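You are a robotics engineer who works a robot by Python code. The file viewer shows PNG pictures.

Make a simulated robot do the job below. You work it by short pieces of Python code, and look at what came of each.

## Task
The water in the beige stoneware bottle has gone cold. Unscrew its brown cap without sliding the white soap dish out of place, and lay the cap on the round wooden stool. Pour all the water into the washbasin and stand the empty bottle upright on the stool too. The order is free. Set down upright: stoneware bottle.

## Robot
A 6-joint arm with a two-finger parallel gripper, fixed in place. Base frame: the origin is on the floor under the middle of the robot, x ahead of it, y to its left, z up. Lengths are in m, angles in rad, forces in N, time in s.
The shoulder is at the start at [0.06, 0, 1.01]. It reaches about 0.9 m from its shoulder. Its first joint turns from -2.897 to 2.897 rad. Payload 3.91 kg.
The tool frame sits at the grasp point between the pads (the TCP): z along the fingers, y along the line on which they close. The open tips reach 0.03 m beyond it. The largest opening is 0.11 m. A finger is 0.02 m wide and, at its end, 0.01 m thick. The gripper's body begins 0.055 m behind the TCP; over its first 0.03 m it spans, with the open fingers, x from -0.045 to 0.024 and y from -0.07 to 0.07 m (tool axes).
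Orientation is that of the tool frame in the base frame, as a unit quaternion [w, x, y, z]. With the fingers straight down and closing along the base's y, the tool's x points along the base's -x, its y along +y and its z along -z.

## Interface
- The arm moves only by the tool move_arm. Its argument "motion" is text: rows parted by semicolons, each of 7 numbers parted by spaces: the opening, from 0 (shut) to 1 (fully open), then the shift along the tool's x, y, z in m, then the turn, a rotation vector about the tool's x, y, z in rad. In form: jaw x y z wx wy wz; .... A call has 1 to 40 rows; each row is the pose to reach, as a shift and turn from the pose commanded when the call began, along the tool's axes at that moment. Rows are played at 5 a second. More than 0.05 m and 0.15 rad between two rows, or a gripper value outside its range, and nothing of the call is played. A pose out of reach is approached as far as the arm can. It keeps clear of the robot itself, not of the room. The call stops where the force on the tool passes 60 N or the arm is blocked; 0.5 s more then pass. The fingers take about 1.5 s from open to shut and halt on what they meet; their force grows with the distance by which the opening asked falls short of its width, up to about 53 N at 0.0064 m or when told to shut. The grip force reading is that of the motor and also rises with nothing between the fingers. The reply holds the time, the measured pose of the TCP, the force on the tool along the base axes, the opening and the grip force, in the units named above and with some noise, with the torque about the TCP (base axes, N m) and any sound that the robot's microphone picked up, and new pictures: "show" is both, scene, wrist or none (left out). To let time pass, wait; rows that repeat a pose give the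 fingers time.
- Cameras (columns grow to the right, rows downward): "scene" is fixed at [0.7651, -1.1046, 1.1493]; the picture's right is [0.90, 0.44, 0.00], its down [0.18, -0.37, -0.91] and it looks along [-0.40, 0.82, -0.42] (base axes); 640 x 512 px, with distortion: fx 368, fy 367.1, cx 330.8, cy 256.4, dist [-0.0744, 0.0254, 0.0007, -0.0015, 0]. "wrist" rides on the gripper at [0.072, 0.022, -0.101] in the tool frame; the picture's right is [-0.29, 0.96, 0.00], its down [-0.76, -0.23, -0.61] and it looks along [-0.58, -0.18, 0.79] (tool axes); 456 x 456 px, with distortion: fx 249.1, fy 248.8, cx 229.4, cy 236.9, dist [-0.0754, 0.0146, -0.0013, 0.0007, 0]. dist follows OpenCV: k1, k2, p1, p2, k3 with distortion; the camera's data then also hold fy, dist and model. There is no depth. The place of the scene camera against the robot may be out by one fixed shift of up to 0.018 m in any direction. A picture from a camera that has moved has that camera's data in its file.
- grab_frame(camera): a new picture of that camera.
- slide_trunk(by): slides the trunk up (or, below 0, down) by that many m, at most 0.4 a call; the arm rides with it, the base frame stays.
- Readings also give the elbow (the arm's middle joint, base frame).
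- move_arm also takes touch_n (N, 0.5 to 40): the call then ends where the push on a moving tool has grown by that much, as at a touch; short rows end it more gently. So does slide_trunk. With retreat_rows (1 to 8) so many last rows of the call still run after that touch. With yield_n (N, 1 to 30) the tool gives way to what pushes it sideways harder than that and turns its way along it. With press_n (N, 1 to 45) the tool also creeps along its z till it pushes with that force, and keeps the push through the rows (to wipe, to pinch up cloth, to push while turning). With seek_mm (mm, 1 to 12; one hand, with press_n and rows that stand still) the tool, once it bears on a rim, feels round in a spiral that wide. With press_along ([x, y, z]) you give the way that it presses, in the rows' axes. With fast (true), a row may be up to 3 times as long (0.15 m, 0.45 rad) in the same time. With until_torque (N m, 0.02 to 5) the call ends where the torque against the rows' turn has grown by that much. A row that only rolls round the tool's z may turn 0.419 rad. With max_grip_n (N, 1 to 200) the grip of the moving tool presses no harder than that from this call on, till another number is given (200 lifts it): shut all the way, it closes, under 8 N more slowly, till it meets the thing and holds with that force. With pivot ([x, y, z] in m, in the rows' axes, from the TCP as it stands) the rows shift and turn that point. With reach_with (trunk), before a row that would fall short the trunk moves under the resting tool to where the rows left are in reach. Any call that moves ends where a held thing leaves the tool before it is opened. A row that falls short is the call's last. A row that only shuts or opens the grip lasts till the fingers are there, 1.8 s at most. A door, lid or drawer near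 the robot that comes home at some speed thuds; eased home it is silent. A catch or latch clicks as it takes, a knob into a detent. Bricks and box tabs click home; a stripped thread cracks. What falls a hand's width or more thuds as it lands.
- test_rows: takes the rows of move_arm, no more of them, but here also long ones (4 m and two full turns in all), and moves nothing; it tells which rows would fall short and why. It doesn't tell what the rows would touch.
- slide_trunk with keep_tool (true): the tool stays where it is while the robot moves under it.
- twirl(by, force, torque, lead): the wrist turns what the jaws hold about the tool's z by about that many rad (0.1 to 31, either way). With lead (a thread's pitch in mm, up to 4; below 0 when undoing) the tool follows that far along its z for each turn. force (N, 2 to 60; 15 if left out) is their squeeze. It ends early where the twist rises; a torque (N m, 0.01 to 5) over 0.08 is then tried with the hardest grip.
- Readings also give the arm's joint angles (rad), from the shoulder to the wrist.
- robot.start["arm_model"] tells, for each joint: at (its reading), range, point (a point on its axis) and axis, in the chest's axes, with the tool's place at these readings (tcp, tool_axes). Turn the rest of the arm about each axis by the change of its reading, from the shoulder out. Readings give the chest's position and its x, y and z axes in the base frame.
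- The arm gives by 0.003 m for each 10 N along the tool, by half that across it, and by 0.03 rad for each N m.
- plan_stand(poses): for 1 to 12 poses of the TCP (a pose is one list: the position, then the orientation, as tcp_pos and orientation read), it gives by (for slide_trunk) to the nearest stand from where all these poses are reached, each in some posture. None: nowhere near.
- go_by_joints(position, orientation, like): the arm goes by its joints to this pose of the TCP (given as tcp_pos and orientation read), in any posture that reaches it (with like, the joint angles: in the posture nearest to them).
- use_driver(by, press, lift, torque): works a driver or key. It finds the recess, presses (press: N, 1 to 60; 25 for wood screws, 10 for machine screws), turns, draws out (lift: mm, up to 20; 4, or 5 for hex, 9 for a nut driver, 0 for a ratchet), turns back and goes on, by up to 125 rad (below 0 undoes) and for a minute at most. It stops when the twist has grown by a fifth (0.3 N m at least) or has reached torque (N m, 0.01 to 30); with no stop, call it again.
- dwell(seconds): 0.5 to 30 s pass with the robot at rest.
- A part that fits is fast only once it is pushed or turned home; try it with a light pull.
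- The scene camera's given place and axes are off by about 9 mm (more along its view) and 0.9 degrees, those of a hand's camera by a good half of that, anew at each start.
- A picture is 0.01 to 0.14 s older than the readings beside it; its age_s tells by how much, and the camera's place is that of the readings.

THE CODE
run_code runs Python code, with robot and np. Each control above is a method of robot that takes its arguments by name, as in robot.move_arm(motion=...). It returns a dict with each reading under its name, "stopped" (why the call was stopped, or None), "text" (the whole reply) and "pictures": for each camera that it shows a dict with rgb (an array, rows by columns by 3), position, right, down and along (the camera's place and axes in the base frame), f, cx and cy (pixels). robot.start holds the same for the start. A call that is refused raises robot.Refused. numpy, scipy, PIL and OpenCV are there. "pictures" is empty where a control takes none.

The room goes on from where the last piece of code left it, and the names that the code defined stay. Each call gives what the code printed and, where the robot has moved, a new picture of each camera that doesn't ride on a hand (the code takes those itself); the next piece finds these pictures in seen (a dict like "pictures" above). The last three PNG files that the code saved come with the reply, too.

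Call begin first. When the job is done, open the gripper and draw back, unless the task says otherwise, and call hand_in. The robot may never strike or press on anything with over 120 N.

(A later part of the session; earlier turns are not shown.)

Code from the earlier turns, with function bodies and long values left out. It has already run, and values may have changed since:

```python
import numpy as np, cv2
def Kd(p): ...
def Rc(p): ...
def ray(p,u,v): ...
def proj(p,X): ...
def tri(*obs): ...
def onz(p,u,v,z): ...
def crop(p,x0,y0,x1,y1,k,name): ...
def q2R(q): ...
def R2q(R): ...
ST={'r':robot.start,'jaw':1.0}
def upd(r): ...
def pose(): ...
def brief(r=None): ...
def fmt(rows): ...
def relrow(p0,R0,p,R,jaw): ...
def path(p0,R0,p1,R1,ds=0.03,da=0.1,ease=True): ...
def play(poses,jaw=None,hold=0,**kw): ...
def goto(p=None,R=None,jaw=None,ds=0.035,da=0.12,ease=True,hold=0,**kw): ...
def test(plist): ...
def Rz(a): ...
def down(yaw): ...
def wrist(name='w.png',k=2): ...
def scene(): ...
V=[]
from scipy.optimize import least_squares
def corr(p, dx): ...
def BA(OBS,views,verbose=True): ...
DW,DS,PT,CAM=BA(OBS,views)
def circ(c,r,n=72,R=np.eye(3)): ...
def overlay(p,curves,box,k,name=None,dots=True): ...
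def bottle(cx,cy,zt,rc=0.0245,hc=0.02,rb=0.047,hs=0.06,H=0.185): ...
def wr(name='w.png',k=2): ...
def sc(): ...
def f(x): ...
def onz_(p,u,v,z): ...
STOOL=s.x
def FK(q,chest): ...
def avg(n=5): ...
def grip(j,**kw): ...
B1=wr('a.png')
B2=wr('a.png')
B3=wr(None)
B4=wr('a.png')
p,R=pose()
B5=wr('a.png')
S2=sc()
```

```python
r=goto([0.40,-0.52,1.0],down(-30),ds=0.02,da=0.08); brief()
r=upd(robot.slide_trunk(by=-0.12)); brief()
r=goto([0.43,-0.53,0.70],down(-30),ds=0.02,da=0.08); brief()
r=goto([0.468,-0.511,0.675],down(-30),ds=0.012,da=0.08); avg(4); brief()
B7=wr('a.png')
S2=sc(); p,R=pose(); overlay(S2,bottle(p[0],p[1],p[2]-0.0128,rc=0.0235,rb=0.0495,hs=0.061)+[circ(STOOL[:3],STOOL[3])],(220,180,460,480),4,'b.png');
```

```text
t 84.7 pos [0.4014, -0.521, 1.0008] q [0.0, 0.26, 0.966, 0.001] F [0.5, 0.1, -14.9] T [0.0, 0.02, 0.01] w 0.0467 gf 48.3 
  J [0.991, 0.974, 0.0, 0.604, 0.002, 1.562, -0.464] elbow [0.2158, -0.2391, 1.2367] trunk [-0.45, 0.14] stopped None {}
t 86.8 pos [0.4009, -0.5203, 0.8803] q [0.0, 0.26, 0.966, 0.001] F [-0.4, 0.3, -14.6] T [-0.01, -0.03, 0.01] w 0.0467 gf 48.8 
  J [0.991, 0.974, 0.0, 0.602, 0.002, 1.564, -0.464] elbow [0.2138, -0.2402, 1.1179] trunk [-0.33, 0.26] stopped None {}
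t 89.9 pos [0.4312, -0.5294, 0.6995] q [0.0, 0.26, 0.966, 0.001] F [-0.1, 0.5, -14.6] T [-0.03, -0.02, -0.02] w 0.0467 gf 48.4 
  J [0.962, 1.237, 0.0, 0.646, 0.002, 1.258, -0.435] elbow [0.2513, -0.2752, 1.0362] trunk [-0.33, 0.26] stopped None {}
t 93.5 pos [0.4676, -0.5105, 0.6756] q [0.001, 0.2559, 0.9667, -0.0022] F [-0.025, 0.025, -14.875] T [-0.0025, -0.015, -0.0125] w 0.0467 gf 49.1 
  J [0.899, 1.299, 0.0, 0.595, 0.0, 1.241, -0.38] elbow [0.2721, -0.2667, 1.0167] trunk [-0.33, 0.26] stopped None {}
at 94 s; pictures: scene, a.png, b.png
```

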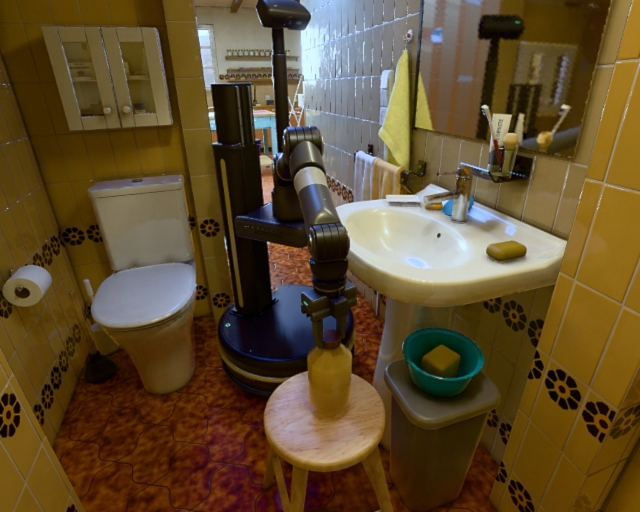

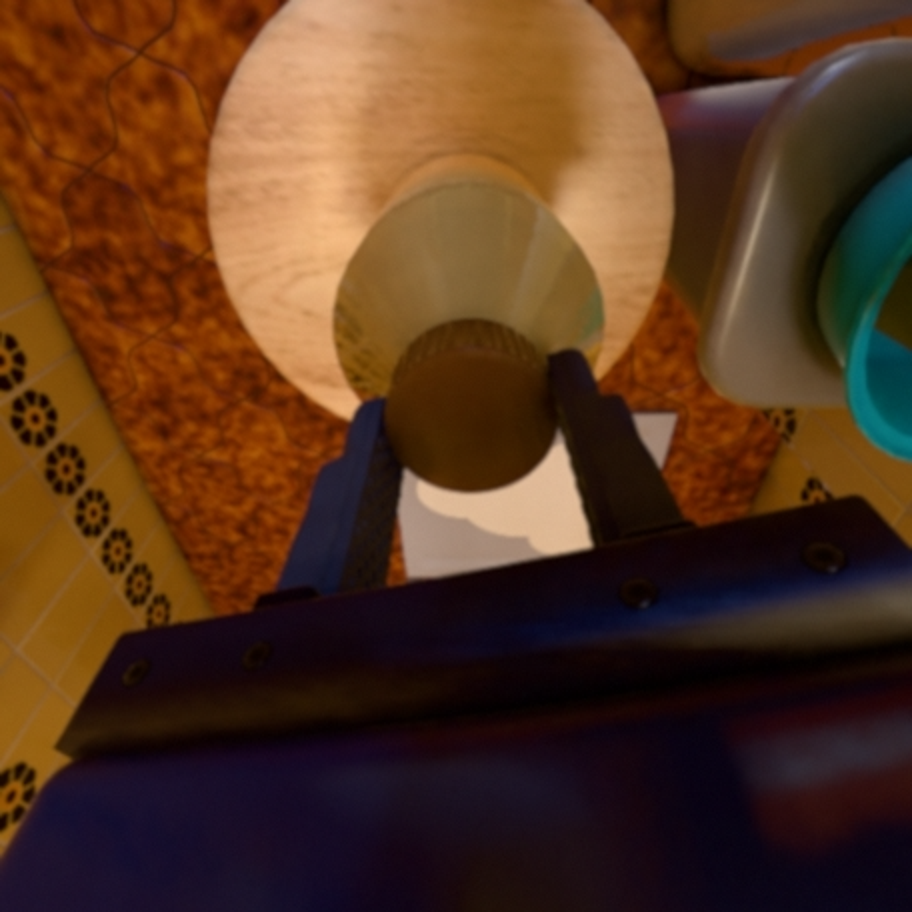

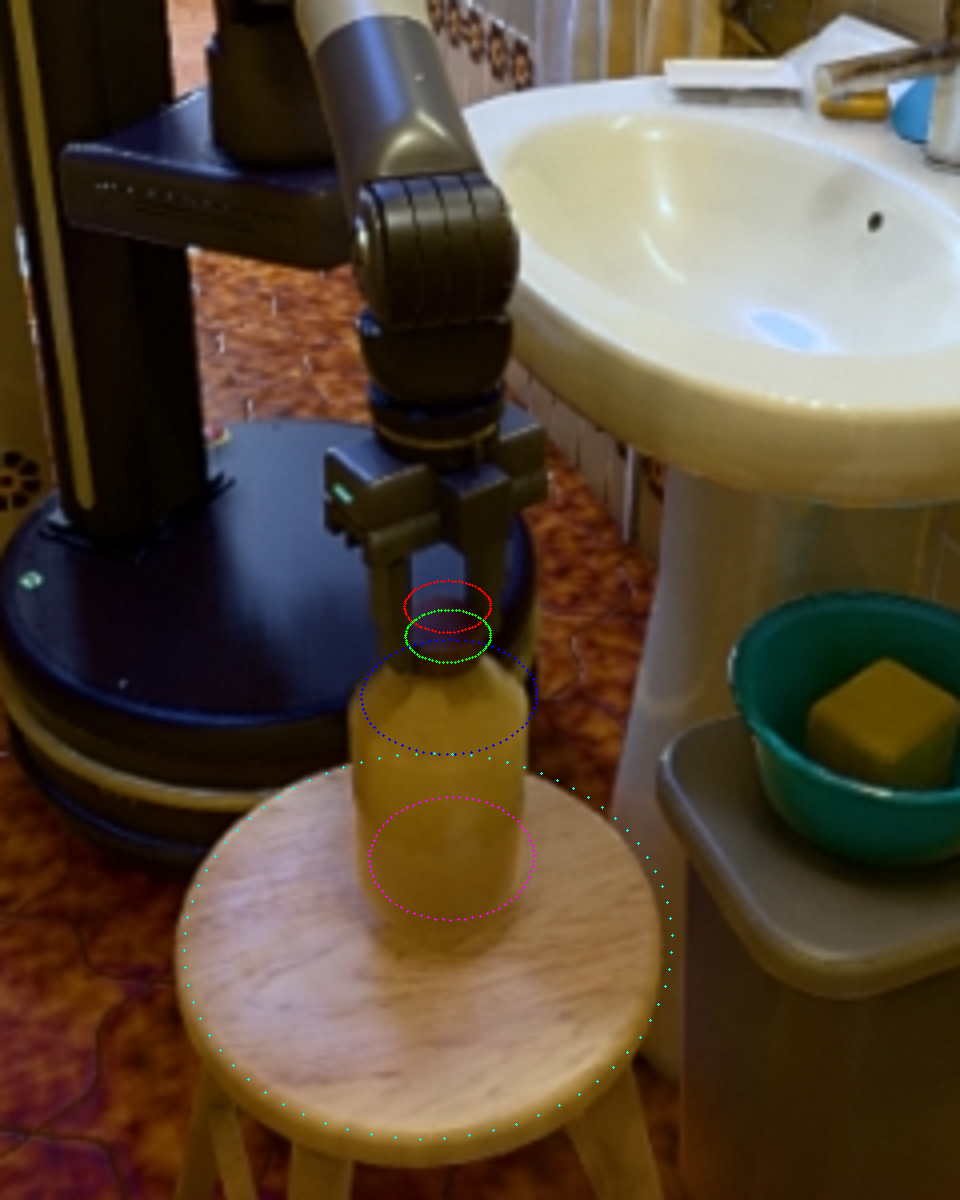

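```python
r=goto([0.468,-0.511,0.62],down(-30),ds=0.003,ease=False,touch_n=10); print(r['stopped']); avg(4); brief()
B8=wr('a.png')
```

```text
stopped in row 11: the force on the tool changed by as much as was asked; the commanded pose now lies on the row's line, as far along as the tool got
t 98.3 pos [0.4674, -0.5123, 0.6516] q [0.0002, 0.2585, 0.966, -0.002] F [-0.85, -0.4, -11.775] T [-0.015, 0.0175, 0.0025] w 0.0467 gf 48.6 
  J [0.899, 1.337, 0.0, 0.588, 0.0, 1.213, -0.374] elbow [0.2781, -0.2747, 1.0059] trunk [-0.33, 0.26] stopped None {}
at 98 s; pictures: scene, a.png
```

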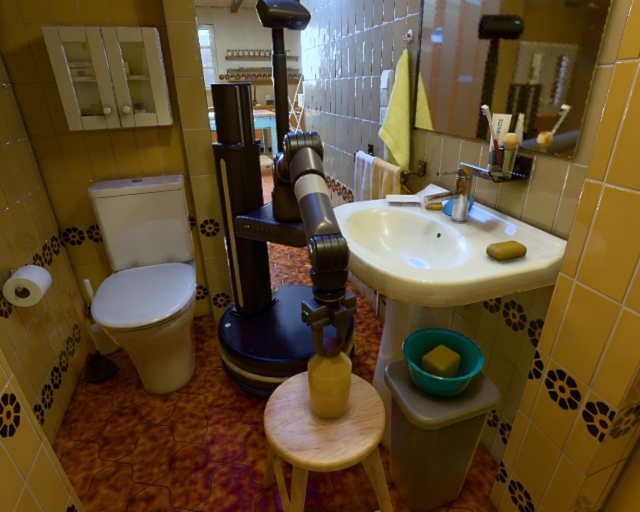

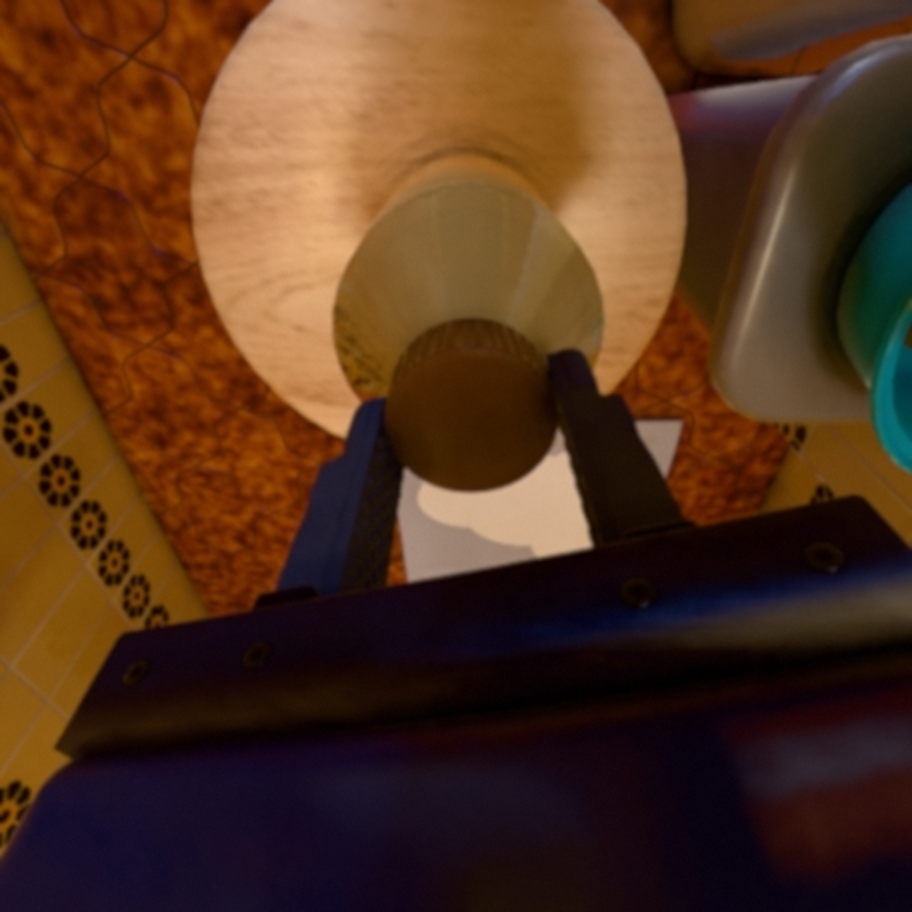

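```python
def yaw_of():
    p,R=pose(); return np.degrees(np.arctan2(-R[1,0],-R[0,0]))
r=upd(robot.move_arm(motion=fmt([[0,0,0,0,0,0,0]]*10),press_n=30)); print(r['text'])
for k in range(4):
    r=upd(robot.move_arm(motion=fmt([[0,0,0,0,0,0,-0.015*i] for i in (1,2,3)]),press_n=30)); print(round(yaw_of(),1),r['tcp_pos'],r['ft_force'],r['torque'],r['grip_width'],r['stopped'])
B9=wr('a.png')
```

```text
time: 100.5
tcp_pos: [0.4658, -0.5122, 0.6516]
orientation: [0.004, 0.259, 0.966, 0.002]
ft_force: [-5.8, 0.1, 15.8]
mean force: [-5.8, 0.37, 10.93]
torque: [0.45, -0.04, 0.0]
grip_width: 0.0467
gripper_force: 48.4
joint angles: [0.904, 1.346, 0.0, 0.574, 0.009, 1.218, -0.382]
elbow: [0.2736, -0.2732, 1.001]
joints allow a turn about the tool's z of: [3.316, -2.618]
trunk travel left (down, up): [-0.33, 0.26]
chest position: [0.0002, 0.0008, 0.8897]
chest axes: [[1.0, 0.0, 0.0002], [0.0, 1.0, 0.0002], [-0.0002, -0.0002, 1.0]]
-27.8 [0.4662, -0.5137, 0.6533] [-4.2, -3.1, 14.8] [0.37, -0.05, -0.06] 0.0467 None
-25.2 [0.4687, -0.5152, 0.6526] [-1.6, -4.0, 15.4] [0.48, -0.09, -0.16] 0.0467 None
-22.6 [0.4691, -0.5138, 0.6518] [2.1, -3.6, 15.8] [0.56, -0.23, -0.21] 0.0467 None
-20.3 [0.4719, -0.5132, 0.6524] [4.2, -1.6, 15.4] [0.55, -0.19, -0.21] 0.0467 None
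at 104 s; pictures: scene, a.png
```

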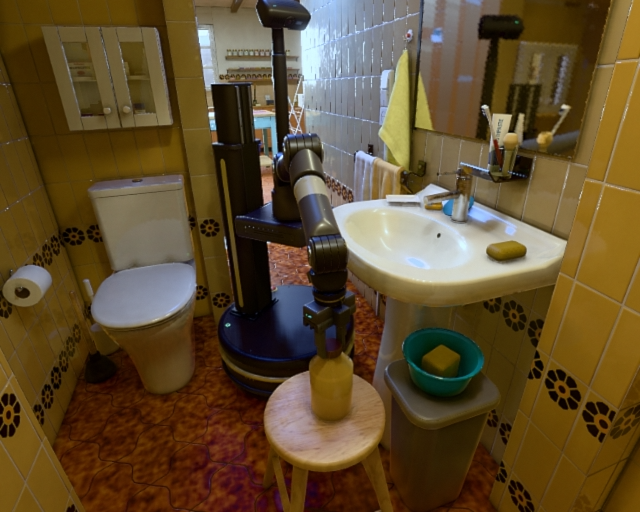

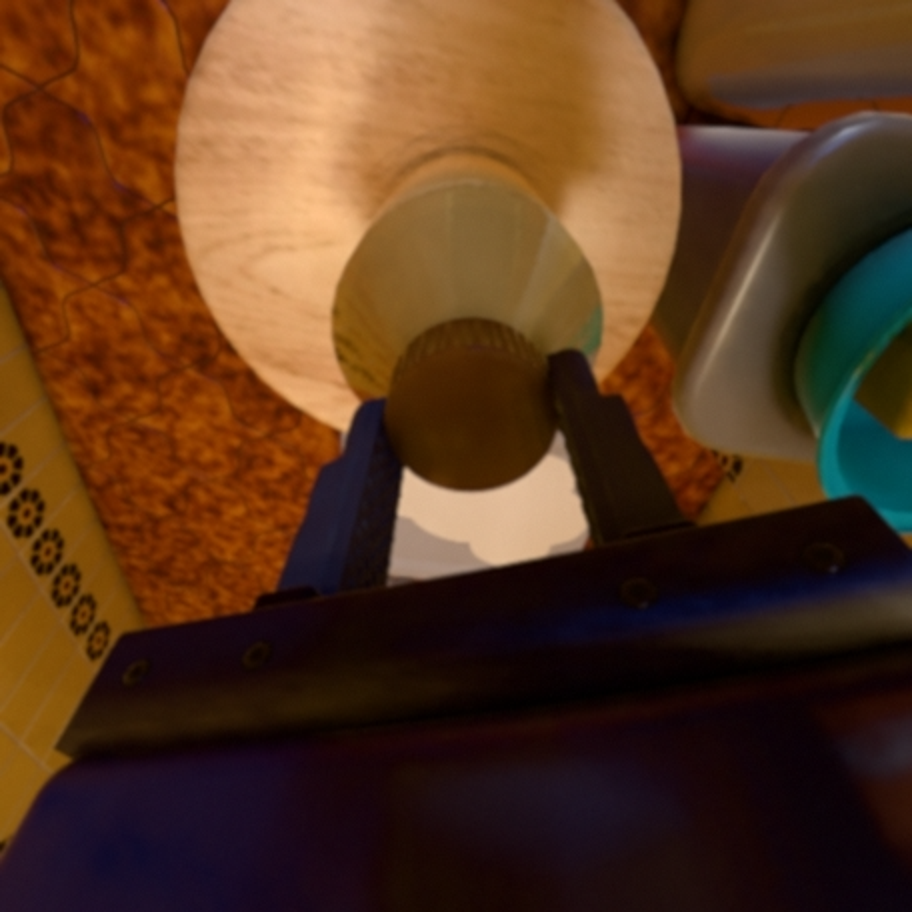

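```python
for i in range(4):
    upd(robot.move_arm(motion=fmt([[0,0,0,-0.0012,0,0,0]]*2))); avg(2); print(ST['r']['tcp_pos'],ST['r']['ft_force'],ST['r']['torque'])
    if ST['r']['ft_force'][2]<2: break
grip(0.47); grip(0.6); avg(6); brief()
C1=wr(None)
p,R=pose()
overlay(C1,bottle(p[0],p[1],0.6385,rc=0.0235,rb=0.0495,hs=0.061,H=0.187),(100,40,380,300),4,'a.png');
```

```text
[0.472, -0.513, 0.6524] [5.05, -2.25, 13.1] [0.58, -0.245, -0.19]
[0.472, -0.5127, 0.6525] [4.55, -2.05, 11.25] [0.6, -0.27, -0.135]
[0.4708, -0.5137, 0.652] [5.6, -0.85, 8.2] [0.585, -0.37, -0.175]
[0.4705, -0.5132, 0.6521] [5.25, -0.95, 6.3] [0.605, -0.54, -0.145]
t 116.6 pos [0.47, -0.5121, 0.6542] q [0.004, 0.173, 0.9849, 0.0] F [-0.0167, 0.0833, 0.0167] T [-0.0033, -0.005, -0.0033] w 0.0656 gf 0.0 
  J [0.895, 1.346, 0.0, 0.571, 0.003, 1.218, -0.55] elbow [0.2799, -0.2732, 1.0] trunk [-0.33, 0.26] stopped None {}
at 117 s; pictures: scene, a.png
```

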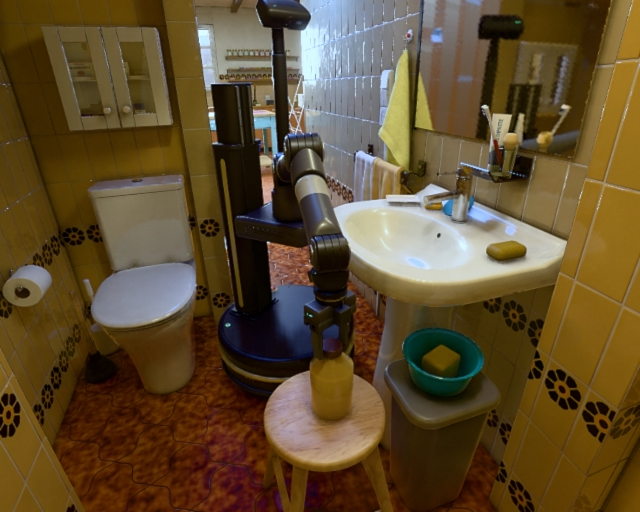

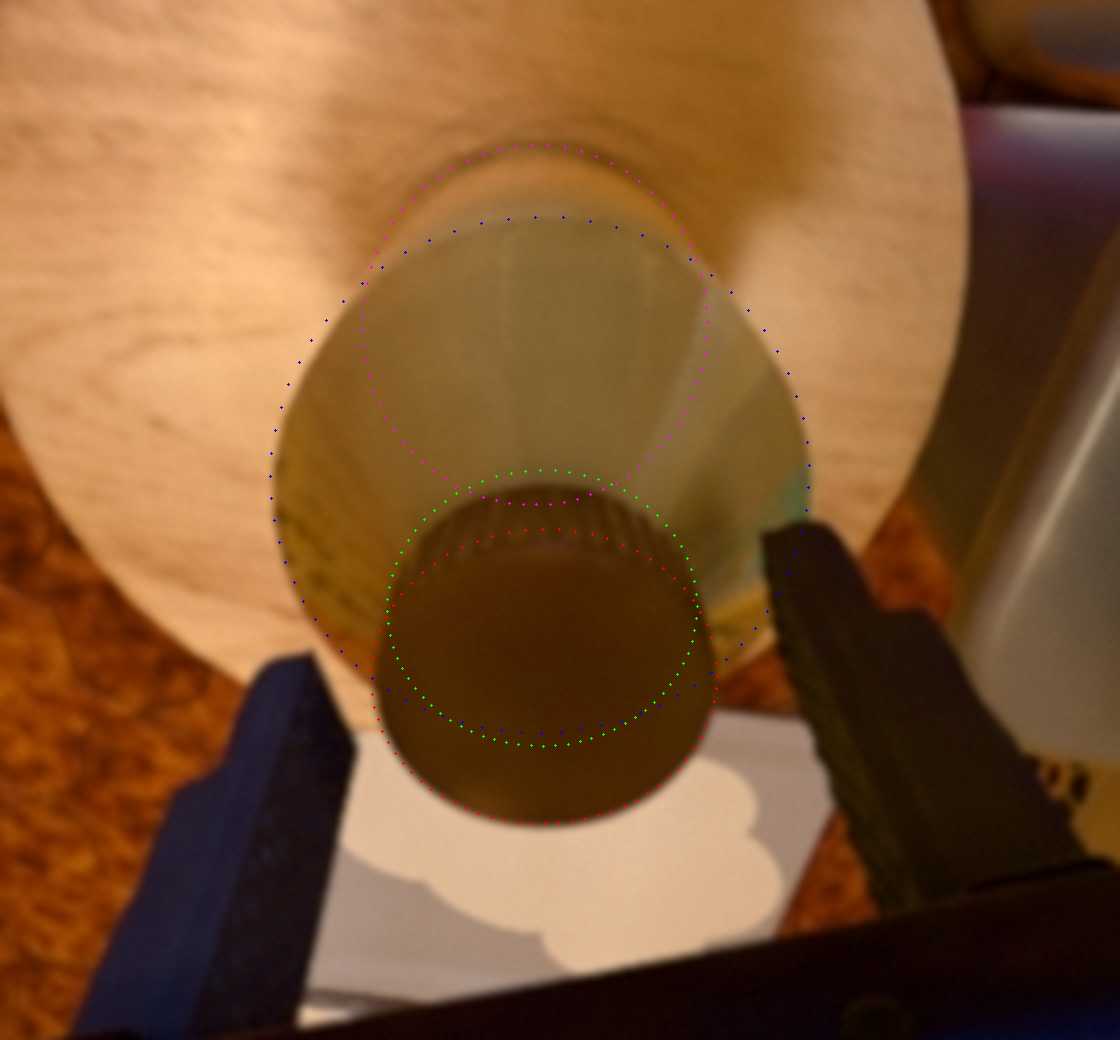

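```python
from scipy.ndimage import map_coordinates, gaussian_filter
def edge_fit(p,circles,x0,free,span=4,name=None,box=None):
    # circles(x)-> list of (pts3d) ; search along normals for strongest colour edge
    im=gaussian_filter(p['rgb'].astype(float),(0.7,0.7,0))
    x=np.array(x0,float)
    for it in range(3):
        E=[];N=[]
        for c in circles(x):
            uv=proj(p,c);t=np.gradient(uv,axis=0);n=np.c_[t[:,1],-t[:,0]];n/=np.linalg.norm(n,axis=1)[:,None]
            s=np.arange(-span,span+.01,0.2)
            for a,b in zip(uv,n):
                q=a+s[:,None]*b
                v=np.stack([map_coordinates(im[...,k],[q[:,1],q[:,0]],order=3,prefilter=False,mode='nearest') for k in range(3)],1)
                g=np.linalg.norm(np.gradient(v,axis=0),axis=1);E.append(q[np.argmax(g)]);N.append(b)
        E=np.array(E);N=np.array(N)
        def f(y):
            z=x.copy();z[free]=y
            return ((np.vstack([proj(p,c) for c in circles(z)])-E)*N).sum(1)
        s=least_squares(f,x[free],loss='cauchy',f_scale=0.4,x_scale=0.001);x[free]=s.x
    return x,float(np.median(abs(s.fun)))
def arc(c,r,R,a0,a1,n=25):
    # angles about the vertical, measured from the direction toward the camera (R = azimuth)
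    a=np.radians(np.linspace(a0,a1,n))+R; return np.array(c)+np.c_[r*np.cos(a),r*np.sin(a),0*a]
def capfit(p,x0,free):
    d=np.array(p['position'][:2])-x0[:2];az=np.arctan2(d[1],d[0])
    cf=lambda x:[arc([x[0],x[1],x[2]-0.001],x[3],az,95,265),arc([x[0],x[1],x[2]-x[4]],x[3],az,-65,65)]
    return edge_fit(p,cf,x0,free)
for b in (B2,B3): print(capfit(b,np.array([0.4391,0.1274,0.9857,0.0233,0.02]),[0,1,3,4]))
def intool(b,X):
    # position of X in the tool frame of picture b
    Rt=Rc(b)@RCT.T; return Rt.T@(X-np.array(b['position']))+PCT
_w=corr(V[0],DW);_p,_R=V[0]['tcp'];RCT=_R.T@Rc(_w);PCT=_R.T@(np.array(_w['position'])-_p);print(PCT)
```

```text
(array([0.44127179, 0.12772431, 0.9857    , 0.02383331, 0.01977605]), 0.19351850531402526)
(array([0.44082871, 0.12683117, 0.9857    , 0.0238299 , 0.01981308]), 0.19740157400920122)
[ 0.07215099  0.01715396 -0.1026256 ]
at 117 s; pictures: none, as the robot has not moved
```

```python
for b in (B1,B2,B3,B4,B5):
    x,e=capfit(b,np.array([0.4391,0.1274,0.9857+(0.015 if b is B5 else 0),0.0238,0.0198]),[0,1,2]);print(x.round(4),round(e,2),intool(b,x[:3]).round(4))
for i in range(3):
    b=wr(None);x,e=capfit(b,np.array([p[0],p[1],0.6385,0.0238,0.0198]),[0,1,2]);print(x.round(4),round(e,2),intool(b,x[:3]).round(4))
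```

```text
[0.4394 0.1271 0.9852 0.0238 0.0198] 0.17 [-0.0004 -0.0005  0.0485]
[0.4412 0.1277 0.9858 0.0238 0.0198] 0.18 [ 0.0005 -0.0012  0.0125]
[0.4407 0.1268 0.9859 0.0238 0.0198] 0.18 [ 0.0003 -0.0015  0.012 ]
[0.4402 0.127  0.9852 0.0238 0.0198] 0.19 [ 0.0005 -0.0012  0.0122]
[0.4422 0.1262 0.9995 0.0238 0.0198] 0.04 [ 0.0005 -0.0012  0.0123]
[ 0.4725 -0.5135  0.6367  0.0238  0.0198] 0.04 [-0.0009 -0.0014  0.0146]
[ 0.4725 -0.5136  0.6367  0.0238  0.0198] 0.01 [-0.0009 -0.0014  0.0146]
[ 0.4724 -0.5135  0.6367  0.0238  0.0198] 0.04 [-0.0009 -0.0014  0.0145]
at 117 s; pictures: none, as the robot has not moved
```

```python
def center_cap(yaw,zt,depth=0.0115,n=2):
    for i in range(n):
        avg(3);b=wr(None);p,R=pose()
        x,e=capfit(b,np.array([p[0],p[1],zt,0.0238,0.0198]),[0,1,2]);c=intool(b,x[:3]);print('cap in tool',c.round(4),round(e,2))
        d=c-[0,-0.0012,depth]
        if np.linalg.norm(d)>0.012: print('far');return
        goto(p+R@d,down(yaw),ds=0.003,hold=2)
    avg(3);b=wr(None);p,R=pose()
    x,e=capfit(b,np.array([p[0],p[1],zt,0.0238,0.0198]),[0,1,2]);print('final',intool(b,x[:3]).round(4),x.round(4));brief()
center_cap(-40,0.6367)
grip(0.47);grip(0.0,max_grip_n=6); grip(0.0,max_grip_n=200); avg(3); brief()
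r=upd(robot.move_arm(motion=fmt([[0,0,0,0,0,0,0]]*12),press_n=40)); brief()
b=wr('a.png');p,R=pose();x,e=capfit(b,np.array([p[0],p[1],0.6367,0.0238,0.0198]),[0,1,2]);print(intool(b,x[:3]).round(4))
```

```text
cap in tool [-0.0009 -0.0014  0.0146] 0.03
cap in tool [-0.0024  0.0004 -0.0003] 0.08
far
t 125.5 pos [0.4695, -0.5114, 0.6405] q [-0.002, 0.341, 0.9401, 0.0] F [3.7667, 2.4, 6.1333] T [0.12, -0.18, 0.0133] w 0.047 gf 49.7 
  J [0.895, 1.372, 0.0, 0.557, 0.0, 1.215, -0.201] elbow [0.2784, -0.2741, 0.9916] trunk [-0.33, 0.26] stopped None {}
t 128.2 pos [0.4694, -0.5115, 0.6405] q [-0.001, 0.341, 0.94, 0.0] F [-2.6, 9.2, 40.4] T [0.38, 0.01, 0.0] w 0.0466 gf 49.4 
  J [0.895, 1.382, 0.0, 0.539, 0.0, 1.222, -0.201] elbow [0.2772, -0.2741, 0.9888] trunk [-0.33, 0.26] stopped None {}
[-0.0019 -0.0013  0.0021]
at 128 s; pictures: scene, a.png
```

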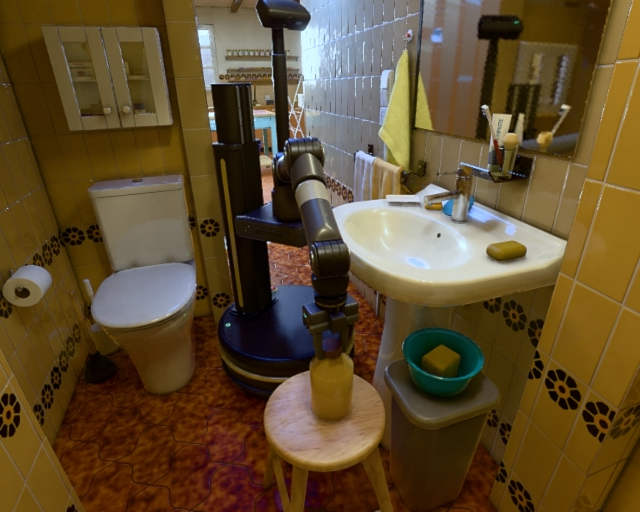

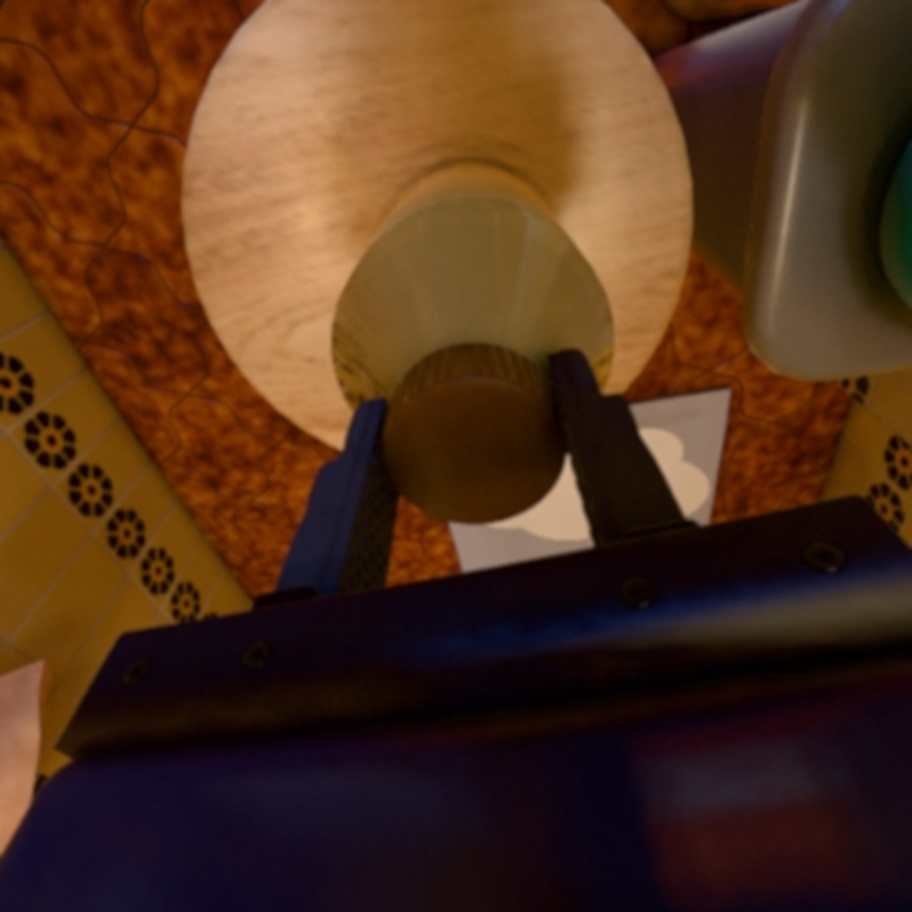

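```python
for i in range(12):
    fz=ST['r']['ft_force'][2]
    if fz<3: break
    dz=min(0.004,max(0.001,fz*0.0003))
    upd(robot.move_arm(motion=fmt([[0,0,0,-dz,0,0,0]]*2))); avg(1); print(round(dz,4),ST['r']['tcp_pos'],ST['r']['ft_force'],ST['r']['torque'])
```

```text
0.004 [0.4694, -0.5115, 0.6405] [-1.5, 8.8, 32.1] [0.41, -0.09, -0.02]
0.004 [0.4694, -0.5116, 0.6405] [-1.5, 8.7, 26.5] [0.29, -0.08, 0.05]
0.004 [0.4695, -0.5117, 0.6405] [0.2, 7.0, 18.9] [0.2, -0.1, 0.04]
0.004 [0.4695, -0.5116, 0.6405] [0.4, 4.5, 11.9] [0.14, -0.25, 0.04]
0.0036 [0.4695, -0.5116, 0.6405] [3.8, 2.9, 4.5] [0.06, -0.23, 0.06]
0.0013 [0.4695, -0.5116, 0.6406] [5.3, 2.8, 0.8] [0.07, -0.25, 0.04]
at 134 s; pictures: scene
```

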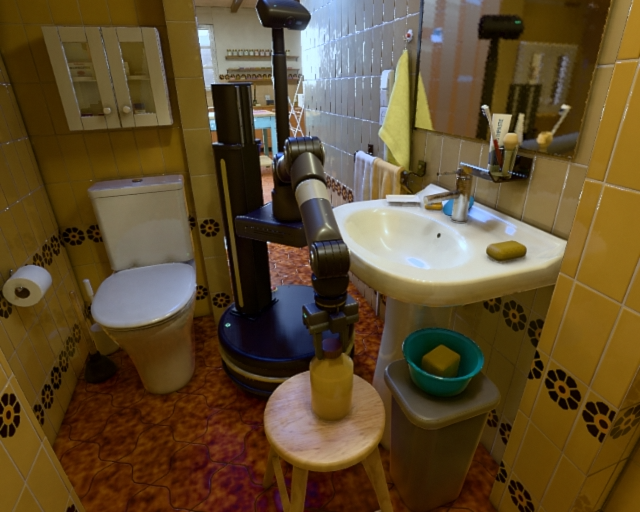

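```python
grip(0.47);grip(0.6);avg(3);brief()
p,R=pose();goto([p[0],p[1],0.650],down(-40),ds=0.003,hold=2);avg(3);brief()
center_cap(-40,0.6372,n=2)
wr('a.png');
```

```text
t 138.0 pos [0.4697, -0.5121, 0.6414] q [-0.003, 0.341, 0.9401, 0.0] F [-0.1, 0.2667, -0.1667] T [-0.0133, 0.0, 0.0033] w 0.0655 gf 0.1 
  J [0.895, 1.372, 0.0, 0.555, -0.002, 1.216, -0.201] elbow [0.2786, -0.2704, 0.9899] trunk [-0.33, 0.26] stopped None {}
t 140.9 pos [0.4689, -0.5128, 0.6489] q [-0.003, 0.341, 0.9401, 0.0] F [-0.2667, 0.0667, 0.3667] T [-0.01, 0.01, -0.01] w 0.0655 gf 0.0 
  J [0.897, 1.356, 0.0, 0.562, -0.002, 1.225, -0.202] elbow [0.2792, -0.2725, 0.9966] trunk [-0.33, 0.26] stopped None {}
cap in tool [-0.0024 -0.      0.0099] 0.08
cap in tool [-0.0007 -0.0006  0.0119] 0.02
final [ 0.0004 -0.0013  0.0119] [ 0.4716 -0.5136  0.6362  0.0238  0.0198]
t 147.0 pos [0.4713, -0.513, 0.6504] q [0.003, 0.344, 0.939, 0.001] F [-0.3333, 0.0667, 0.3] T [-0.01, -0.0033, 0.0033] w 0.0655 gf 0.0 
  J [0.897, 1.356, 0.0, 0.555, 0.005, 1.223, -0.195] elbow [0.2776, -0.2723, 0.9989] trunk [-0.33, 0.26] stopped None {}
at 147 s; pictures: scene, a.png
```

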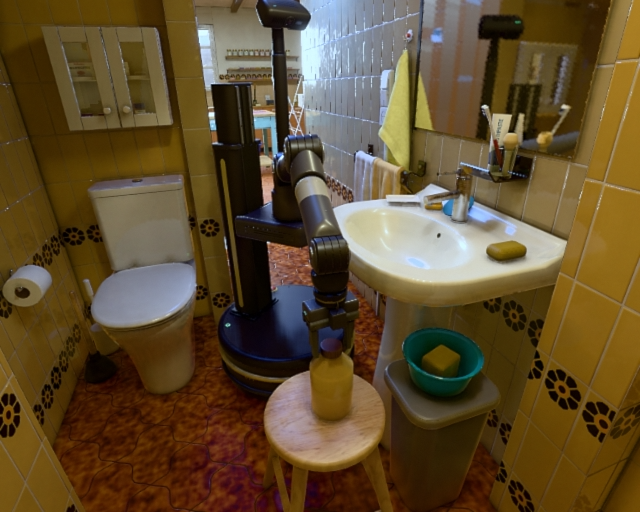

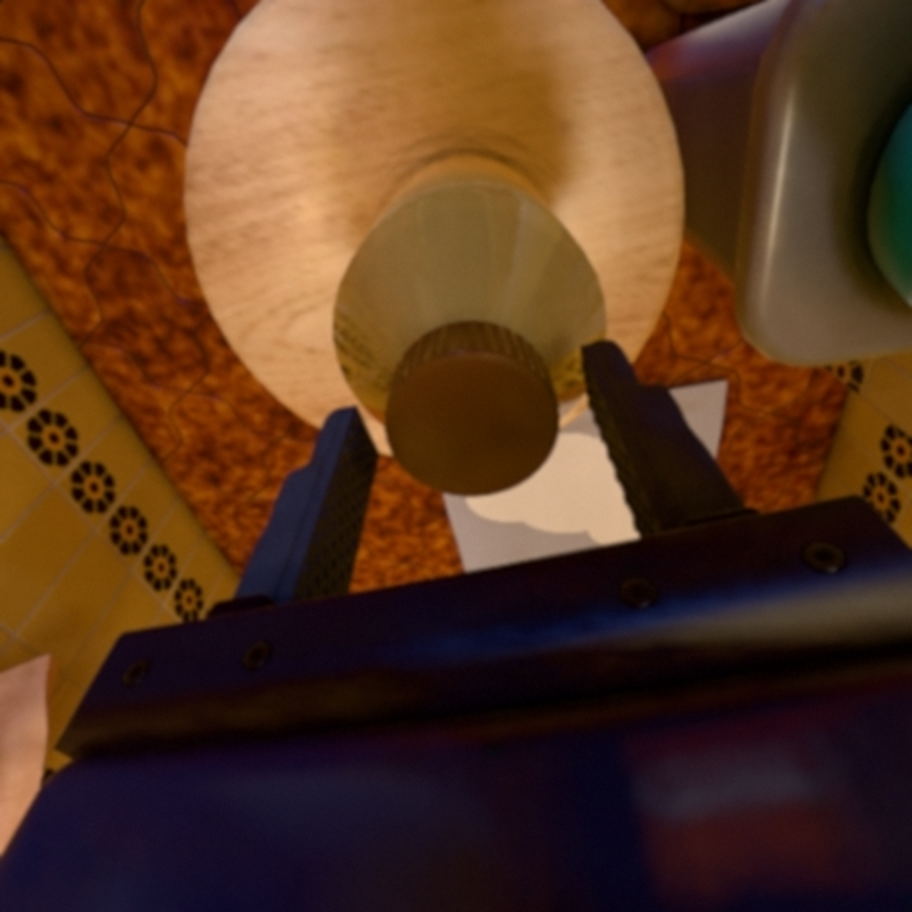

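```python
def capin(zt=0.637):
    b=wr(None);p,R=pose();x,e=capfit(b,np.array([p[0],p[1],p[2]-0.012,0.0238,0.0198]),[0,1,2]);return intool(b,x[:3]).round(4),x[:3].round(4)
grip(0.47);grip(0.0,max_grip_n=6); grip(0.0,max_grip_n=200); avg(2); brief()
r=upd(robot.move_arm(motion=fmt([[0,0,0,0,0,0,0]]*12),press_n=40)); brief(); print(capin())
for k in range(8):
    r=upd(robot.move_arm(motion=fmt([[0,0,0,0,0,0,-0.015*i] for i in (1,2,3)]),press_n=40)); print(round(yaw_of(),1),r['tcp_pos'],r['ft_force'],r['torque'],r['grip_width'],r['stopped'])
    if r['stopped'] or np.linalg.norm(r['ft_force'][:2])>15: break
print(capin());wr('a.png');
```

```text
t 150.5 pos [0.4713, -0.5131, 0.6506] q [0.001, 0.344, 0.939, 0.002] F [-0.35, -1.9, -0.05] T [-0.04, 0.005, 0.03] w 0.0462 gf 49.5 
  J [0.897, 1.36, 0.0, 0.55, 0.003, 1.23, -0.195] elbow [0.2779, -0.273, 0.9982] trunk [-0.33, 0.26] stopped None {}
t 153.3 pos [0.4714, -0.5133, 0.6505] q [0.002, 0.344, 0.939, 0.0] F [-6.4, 6.4, 40.0] T [0.25, 0.21, -0.06] w 0.0462 gf 48.3 
  J [0.897, 1.372, 0.0, 0.531, 0.005, 1.237, -0.194] elbow [0.2789, -0.2716, 0.9909] trunk [-0.33, 0.26] stopped None {}
(array([ 0.0005, -0.0012,  0.0121]), array([ 0.4717, -0.5136,  0.6361]))
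-39.5 [0.4714, -0.5134, 0.6505] [-5.0, 5.2, 39.7] [0.36, 0.3, -0.82] 0.0462 None
-36.8 [0.4714, -0.5145, 0.6513] [-5.0, 5.9, 39.2] [0.27, 0.29, -0.83] 0.0462 None
-34.1 [0.4714, -0.515, 0.6513] [-5.3, 4.9, 40.7] [0.12, 0.26, -0.82] 0.0462 None
-31.7 [0.4717, -0.5158, 0.6512] [-5.3, 6.0, 41.2] [0.12, 0.22, -0.84] 0.0462 None
-29.0 [0.4717, -0.5158, 0.6511] [-5.8, 4.5, 39.4] [0.11, 0.13, -0.7] 0.0462 None
-26.2 [0.4717, -0.5158, 0.6511] [-4.6, 5.0, 42.2] [0.07, 0.24, -0.69] 0.0462 None
-23.4 [0.4718, -0.5158, 0.6511] [-5.7, 5.4, 41.0] [0.1, 0.16, -0.57] 0.0462 None
-20.6 [0.4718, -0.5158, 0.6512] [-5.9, 4.1, 40.8] [0.09, 0.19, -0.49] 0.0462 None
(array([ 0.0005, -0.0012,  0.012 ]), array([ 0.4713, -0.5159,  0.6385]))
at 161 s; pictures: scene, a.png
```

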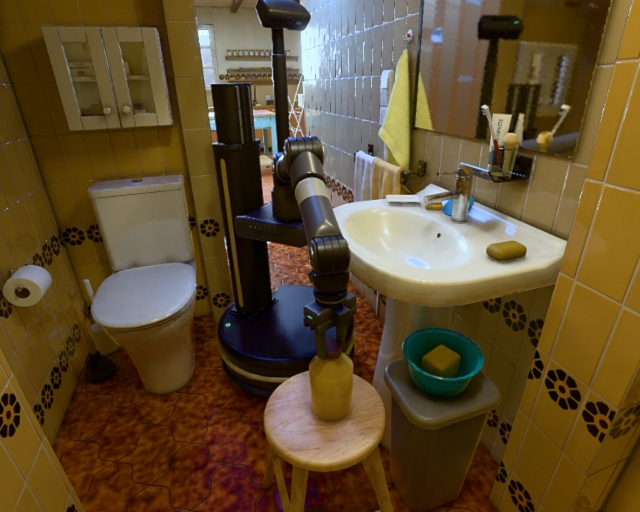

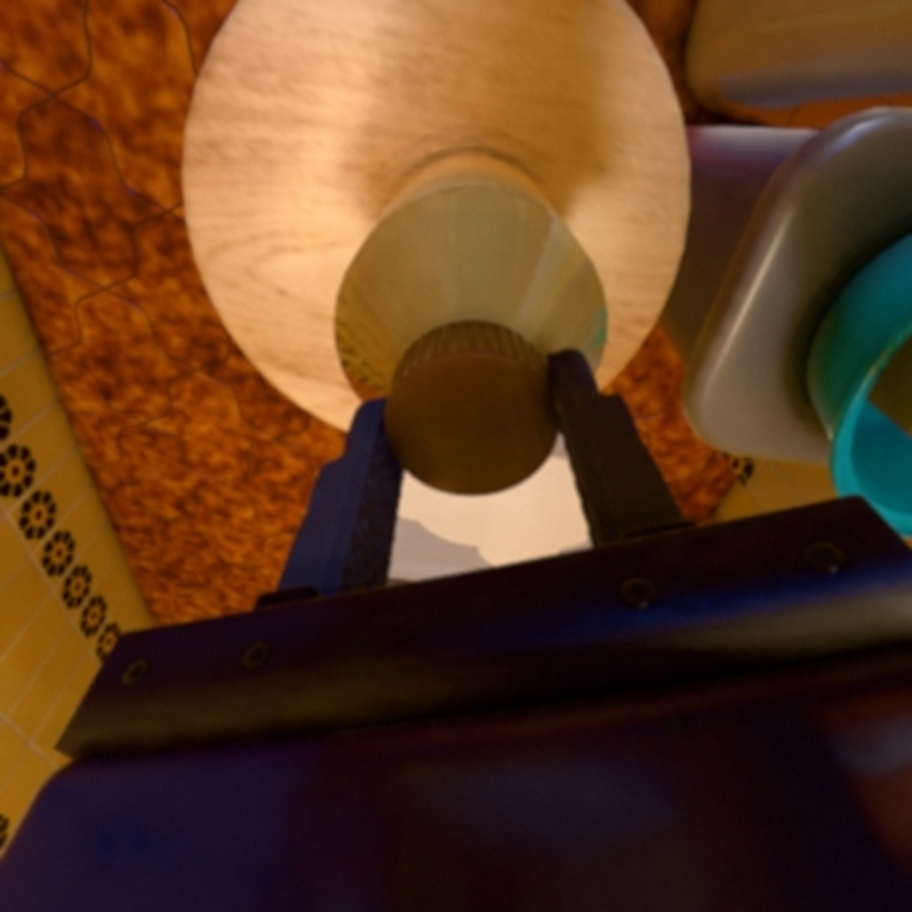

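```python
for k in range(6):
    r=upd(robot.move_arm(motion=fmt([[0,0,0,0,0,0,-0.03*i] for i in (1,2,3,4)]),press_n=35 if k<2 else 25)); print(round(yaw_of(),1),r['tcp_pos'],r['ft_force'],r['torque'],r['grip_width'],r['stopped'])
    if r['stopped'] or np.linalg.norm(r['ft_force'][:2])>15: break
print(capin());wr('a.png');
```

```text
-13.6 [0.4719, -0.5157, 0.6513] [-5.1, 4.7, 34.0] [0.01, 0.16, -0.22] 0.0462 None
-6.3 [0.4719, -0.5156, 0.6513] [-4.4, 4.2, 33.8] [0.05, 0.16, -0.13] 0.0462 None
0.9 [0.4719, -0.5155, 0.6514] [-3.7, 3.0, 24.4] [0.03, 0.07, -0.07] 0.0462 None
7.5 [0.4718, -0.5155, 0.6515] [-3.2, 3.1, 24.3] [-0.03, 0.06, -0.1] 0.0462 None
14.5 [0.4718, -0.5154, 0.6515] [-3.2, 2.5, 26.4] [0.19, 0.14, -0.11] 0.0462 None
21.3 [0.4707, -0.5146, 0.6505] [-2.6, -1.2, 24.1] [0.57, 0.31, -0.06] 0.0462 None
(array([ 0.0006, -0.0012,  0.0118]), array([ 0.4728, -0.5141,  0.6388]))
at 167 s; pictures: scene, a.png
```

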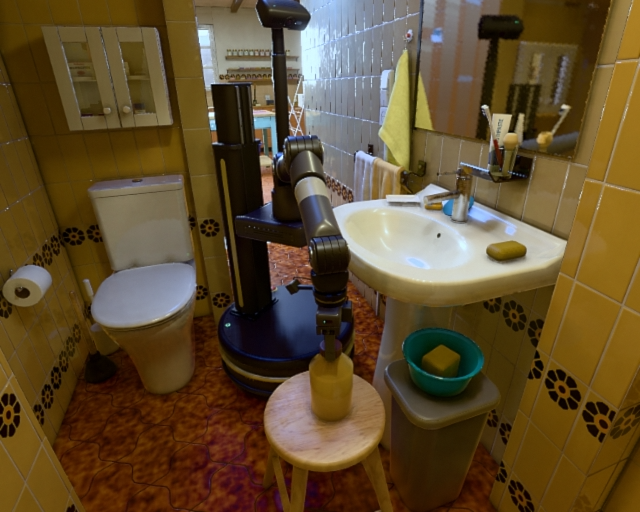

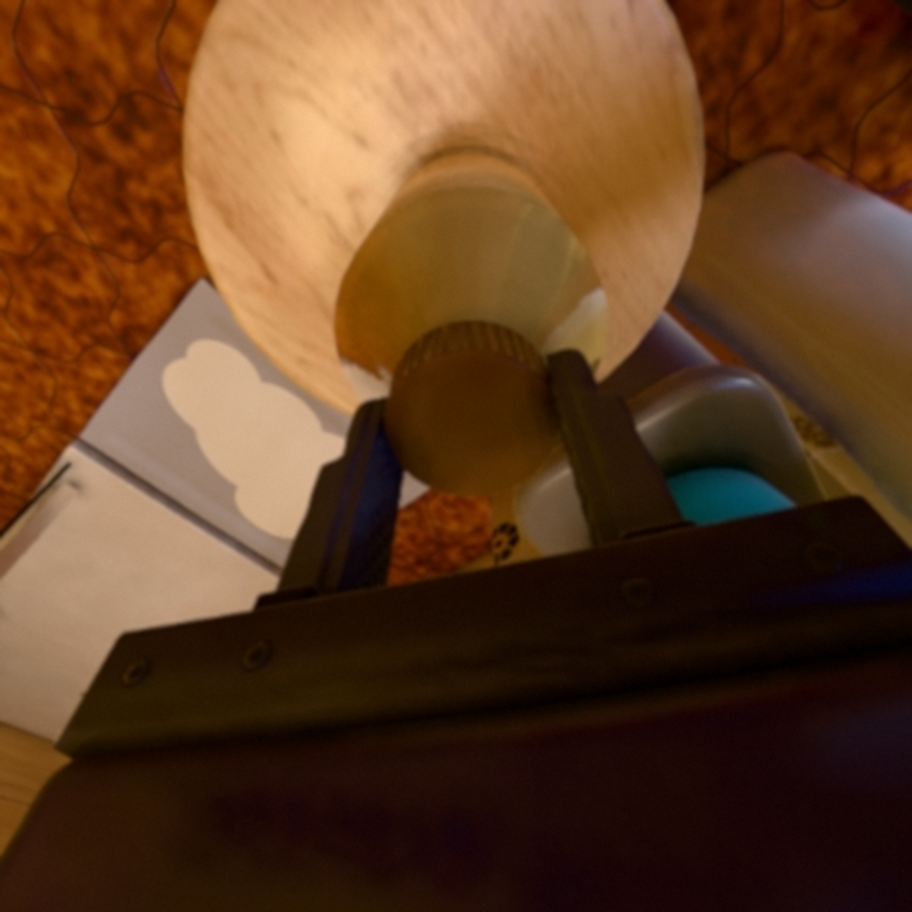

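```python
r=upd(robot.move_arm(motion=fmt([[0,0,0,0,0,0,0]]*8),press_n=5)); brief()
for k in range(5):
    r=upd(robot.move_arm(motion=fmt([[0,0,0,0,0,0,-0.06*i] for i in (1,2,3,4,5)]),press_n=5)); print(round(yaw_of(),1),r['tcp_pos'],r['ft_force'],r['torque'],r['grip_width'],r['joint angles'][-1],r['stopped'])
    if r['stopped'] or np.linalg.norm(r['ft_force'][:2])>10: break
print(r['text']);print(capin());wr('a.png');
```

```text
t 169.1 pos [0.4707, -0.5146, 0.6505] q [0.005, -0.186, 0.983, -0.002] F [0.8, -4.0, 5.2] T [0.06, 0.1, -0.08] w 0.0462 gf 49.6 
  J [0.899, 1.358, 0.0, 0.55, 0.009, 1.227, -1.276] elbow [0.2762, -0.273, 0.9959] trunk [-0.33, 0.26] stopped None {}
38.5 [0.4707, -0.5145, 0.6507] [-0.5, -0.2, 4.6] [0.01, 0.0, -0.03] 0.0462 -1.574 None
55.8 [0.4705, -0.5143, 0.6509] [-1.1, -0.3, 7.1] [0.03, 0.08, -0.09] 0.0462 -1.878 None
72.8 [0.4707, -0.5122, 0.6504] [-1.4, -2.3, 5.1] [0.26, 0.14, -0.07] 0.0462 -2.173 None
89.9 [0.4704, -0.5122, 0.6506] [-1.6, -3.3, 5.2] [0.26, 0.08, -0.04] 0.0462 -2.473 None
107.1 [0.4702, -0.5122, 0.6508] [-0.7, -2.2, 5.0] [0.25, 0.09, -0.03] 0.0462 -2.772 None
time: 175.9
tcp_pos: [0.4702, -0.5122, 0.6508]
orientation: [-0.004, 0.804, -0.594, 0.0]
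ft_force: [-0.7, -2.2, 5.0]
torque: [0.25, 0.09, -0.03]
grip_width: 0.0462
gripper_force: 49.0
joint angles: [0.899, 1.36, 0.0, 0.545, 0.007, 1.237, -2.772]
elbow: [0.281, -0.2731, 0.9979]
joints allow a turn about the tool's z of: [5.76, -0.175]
trunk travel left (down, up): [-0.33, 0.26]
chest position: [-0.0004, -0.0005, 0.8898]
chest axes: [[1.0, 0.0, -0.0005], [0.0, 1.0, 0.0008], [0.0005, -0.0008, 1.0]]
(array([ 0.0011, -0.0009,  0.0104]), array([ 0.471 , -0.5151,  0.6405]))
at 176 s; pictures: scene, a.png
```

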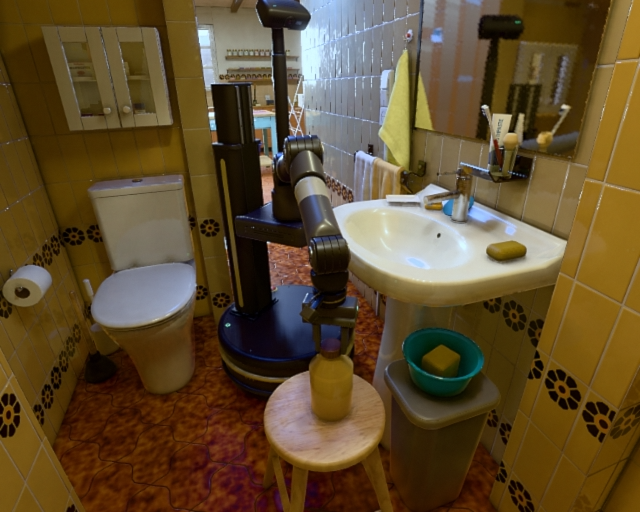

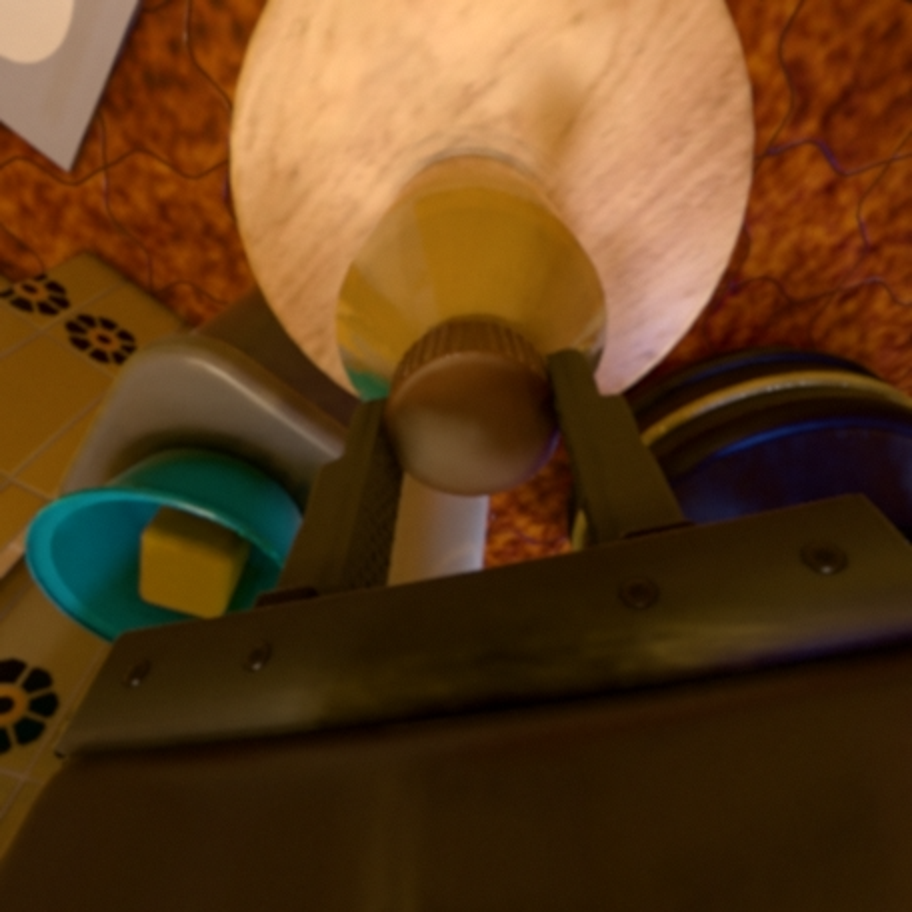

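```python
def unload(th=1.5):
    for i in range(8):
        fz=ST['r']['ft_force'][2]
        if fz<th: break
        upd(robot.move_arm(motion=fmt([[0,0,0,-min(0.004,max(0.0008,fz*0.0005)),0,0,0]]*2))); avg(1)
def stroke(n=9,press=4):
    for k in range(n):
        if ST['r']['joint angles'][-1]<-2.62: break
        r=upd(robot.move_arm(motion=fmt([[0,0,0,0,0,0,-0.06*i] for i in (1,2,3,4,5)]),press_n=press)); print(round(yaw_of(),1),r['tcp_pos'],r['ft_force'],r['torque'],r['grip_width'],r['joint angles'][-1],r['stopped'])
        if r['stopped'] or np.linalg.norm(r['ft_force'][:2])>10 or abs(r['torque'][2])>0.3: break
unload(); grip(0.6); avg(2); brief()
p,R=pose(); goto([0.4713,-0.514,0.653],down(30),da=0.2); goto([0.4713,-0.514,0.653],down(-50),da=0.2,hold=2)
center_cap(-50,0.639,n=2); wr('a.png');
```

```text
t 178.6 pos [0.4708, -0.512, 0.6507] q [-0.001, 0.8073, -0.5902, 0.0] F [0.0, 0.9, 0.1] T [0.005, 0.015, 0.01] w 0.0663 gf 0.2 
  J [0.897, 1.36, 0.0, 0.545, 0.002, 1.239, -2.777] elbow [0.2787, -0.2706, 0.9945] trunk [-0.33, 0.26] stopped None {}
cap in tool [-0.0003  0.      0.0143] 0.18
cap in tool [ 0.0004 -0.0015  0.0117] 0.18
final [ 0.0004 -0.0016  0.0117] [ 0.4718 -0.5158  0.6409  0.0238  0.0198]
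t 189.8 pos [0.4726, -0.516, 0.6526] q [0.0, 0.423, 0.9061, 0.0] F [0.4333, -0.4667, 0.1] T [0.0167, 0.0, -0.0133] w 0.0663 gf 0.0 
  J [0.897, 1.365, 0.0, 0.534, 0.0, 1.244, -0.023] elbow [0.2791, -0.2738, 0.9953] trunk [-0.33, 0.26] stopped None {}
at 190 s; pictures: scene, a.png
```

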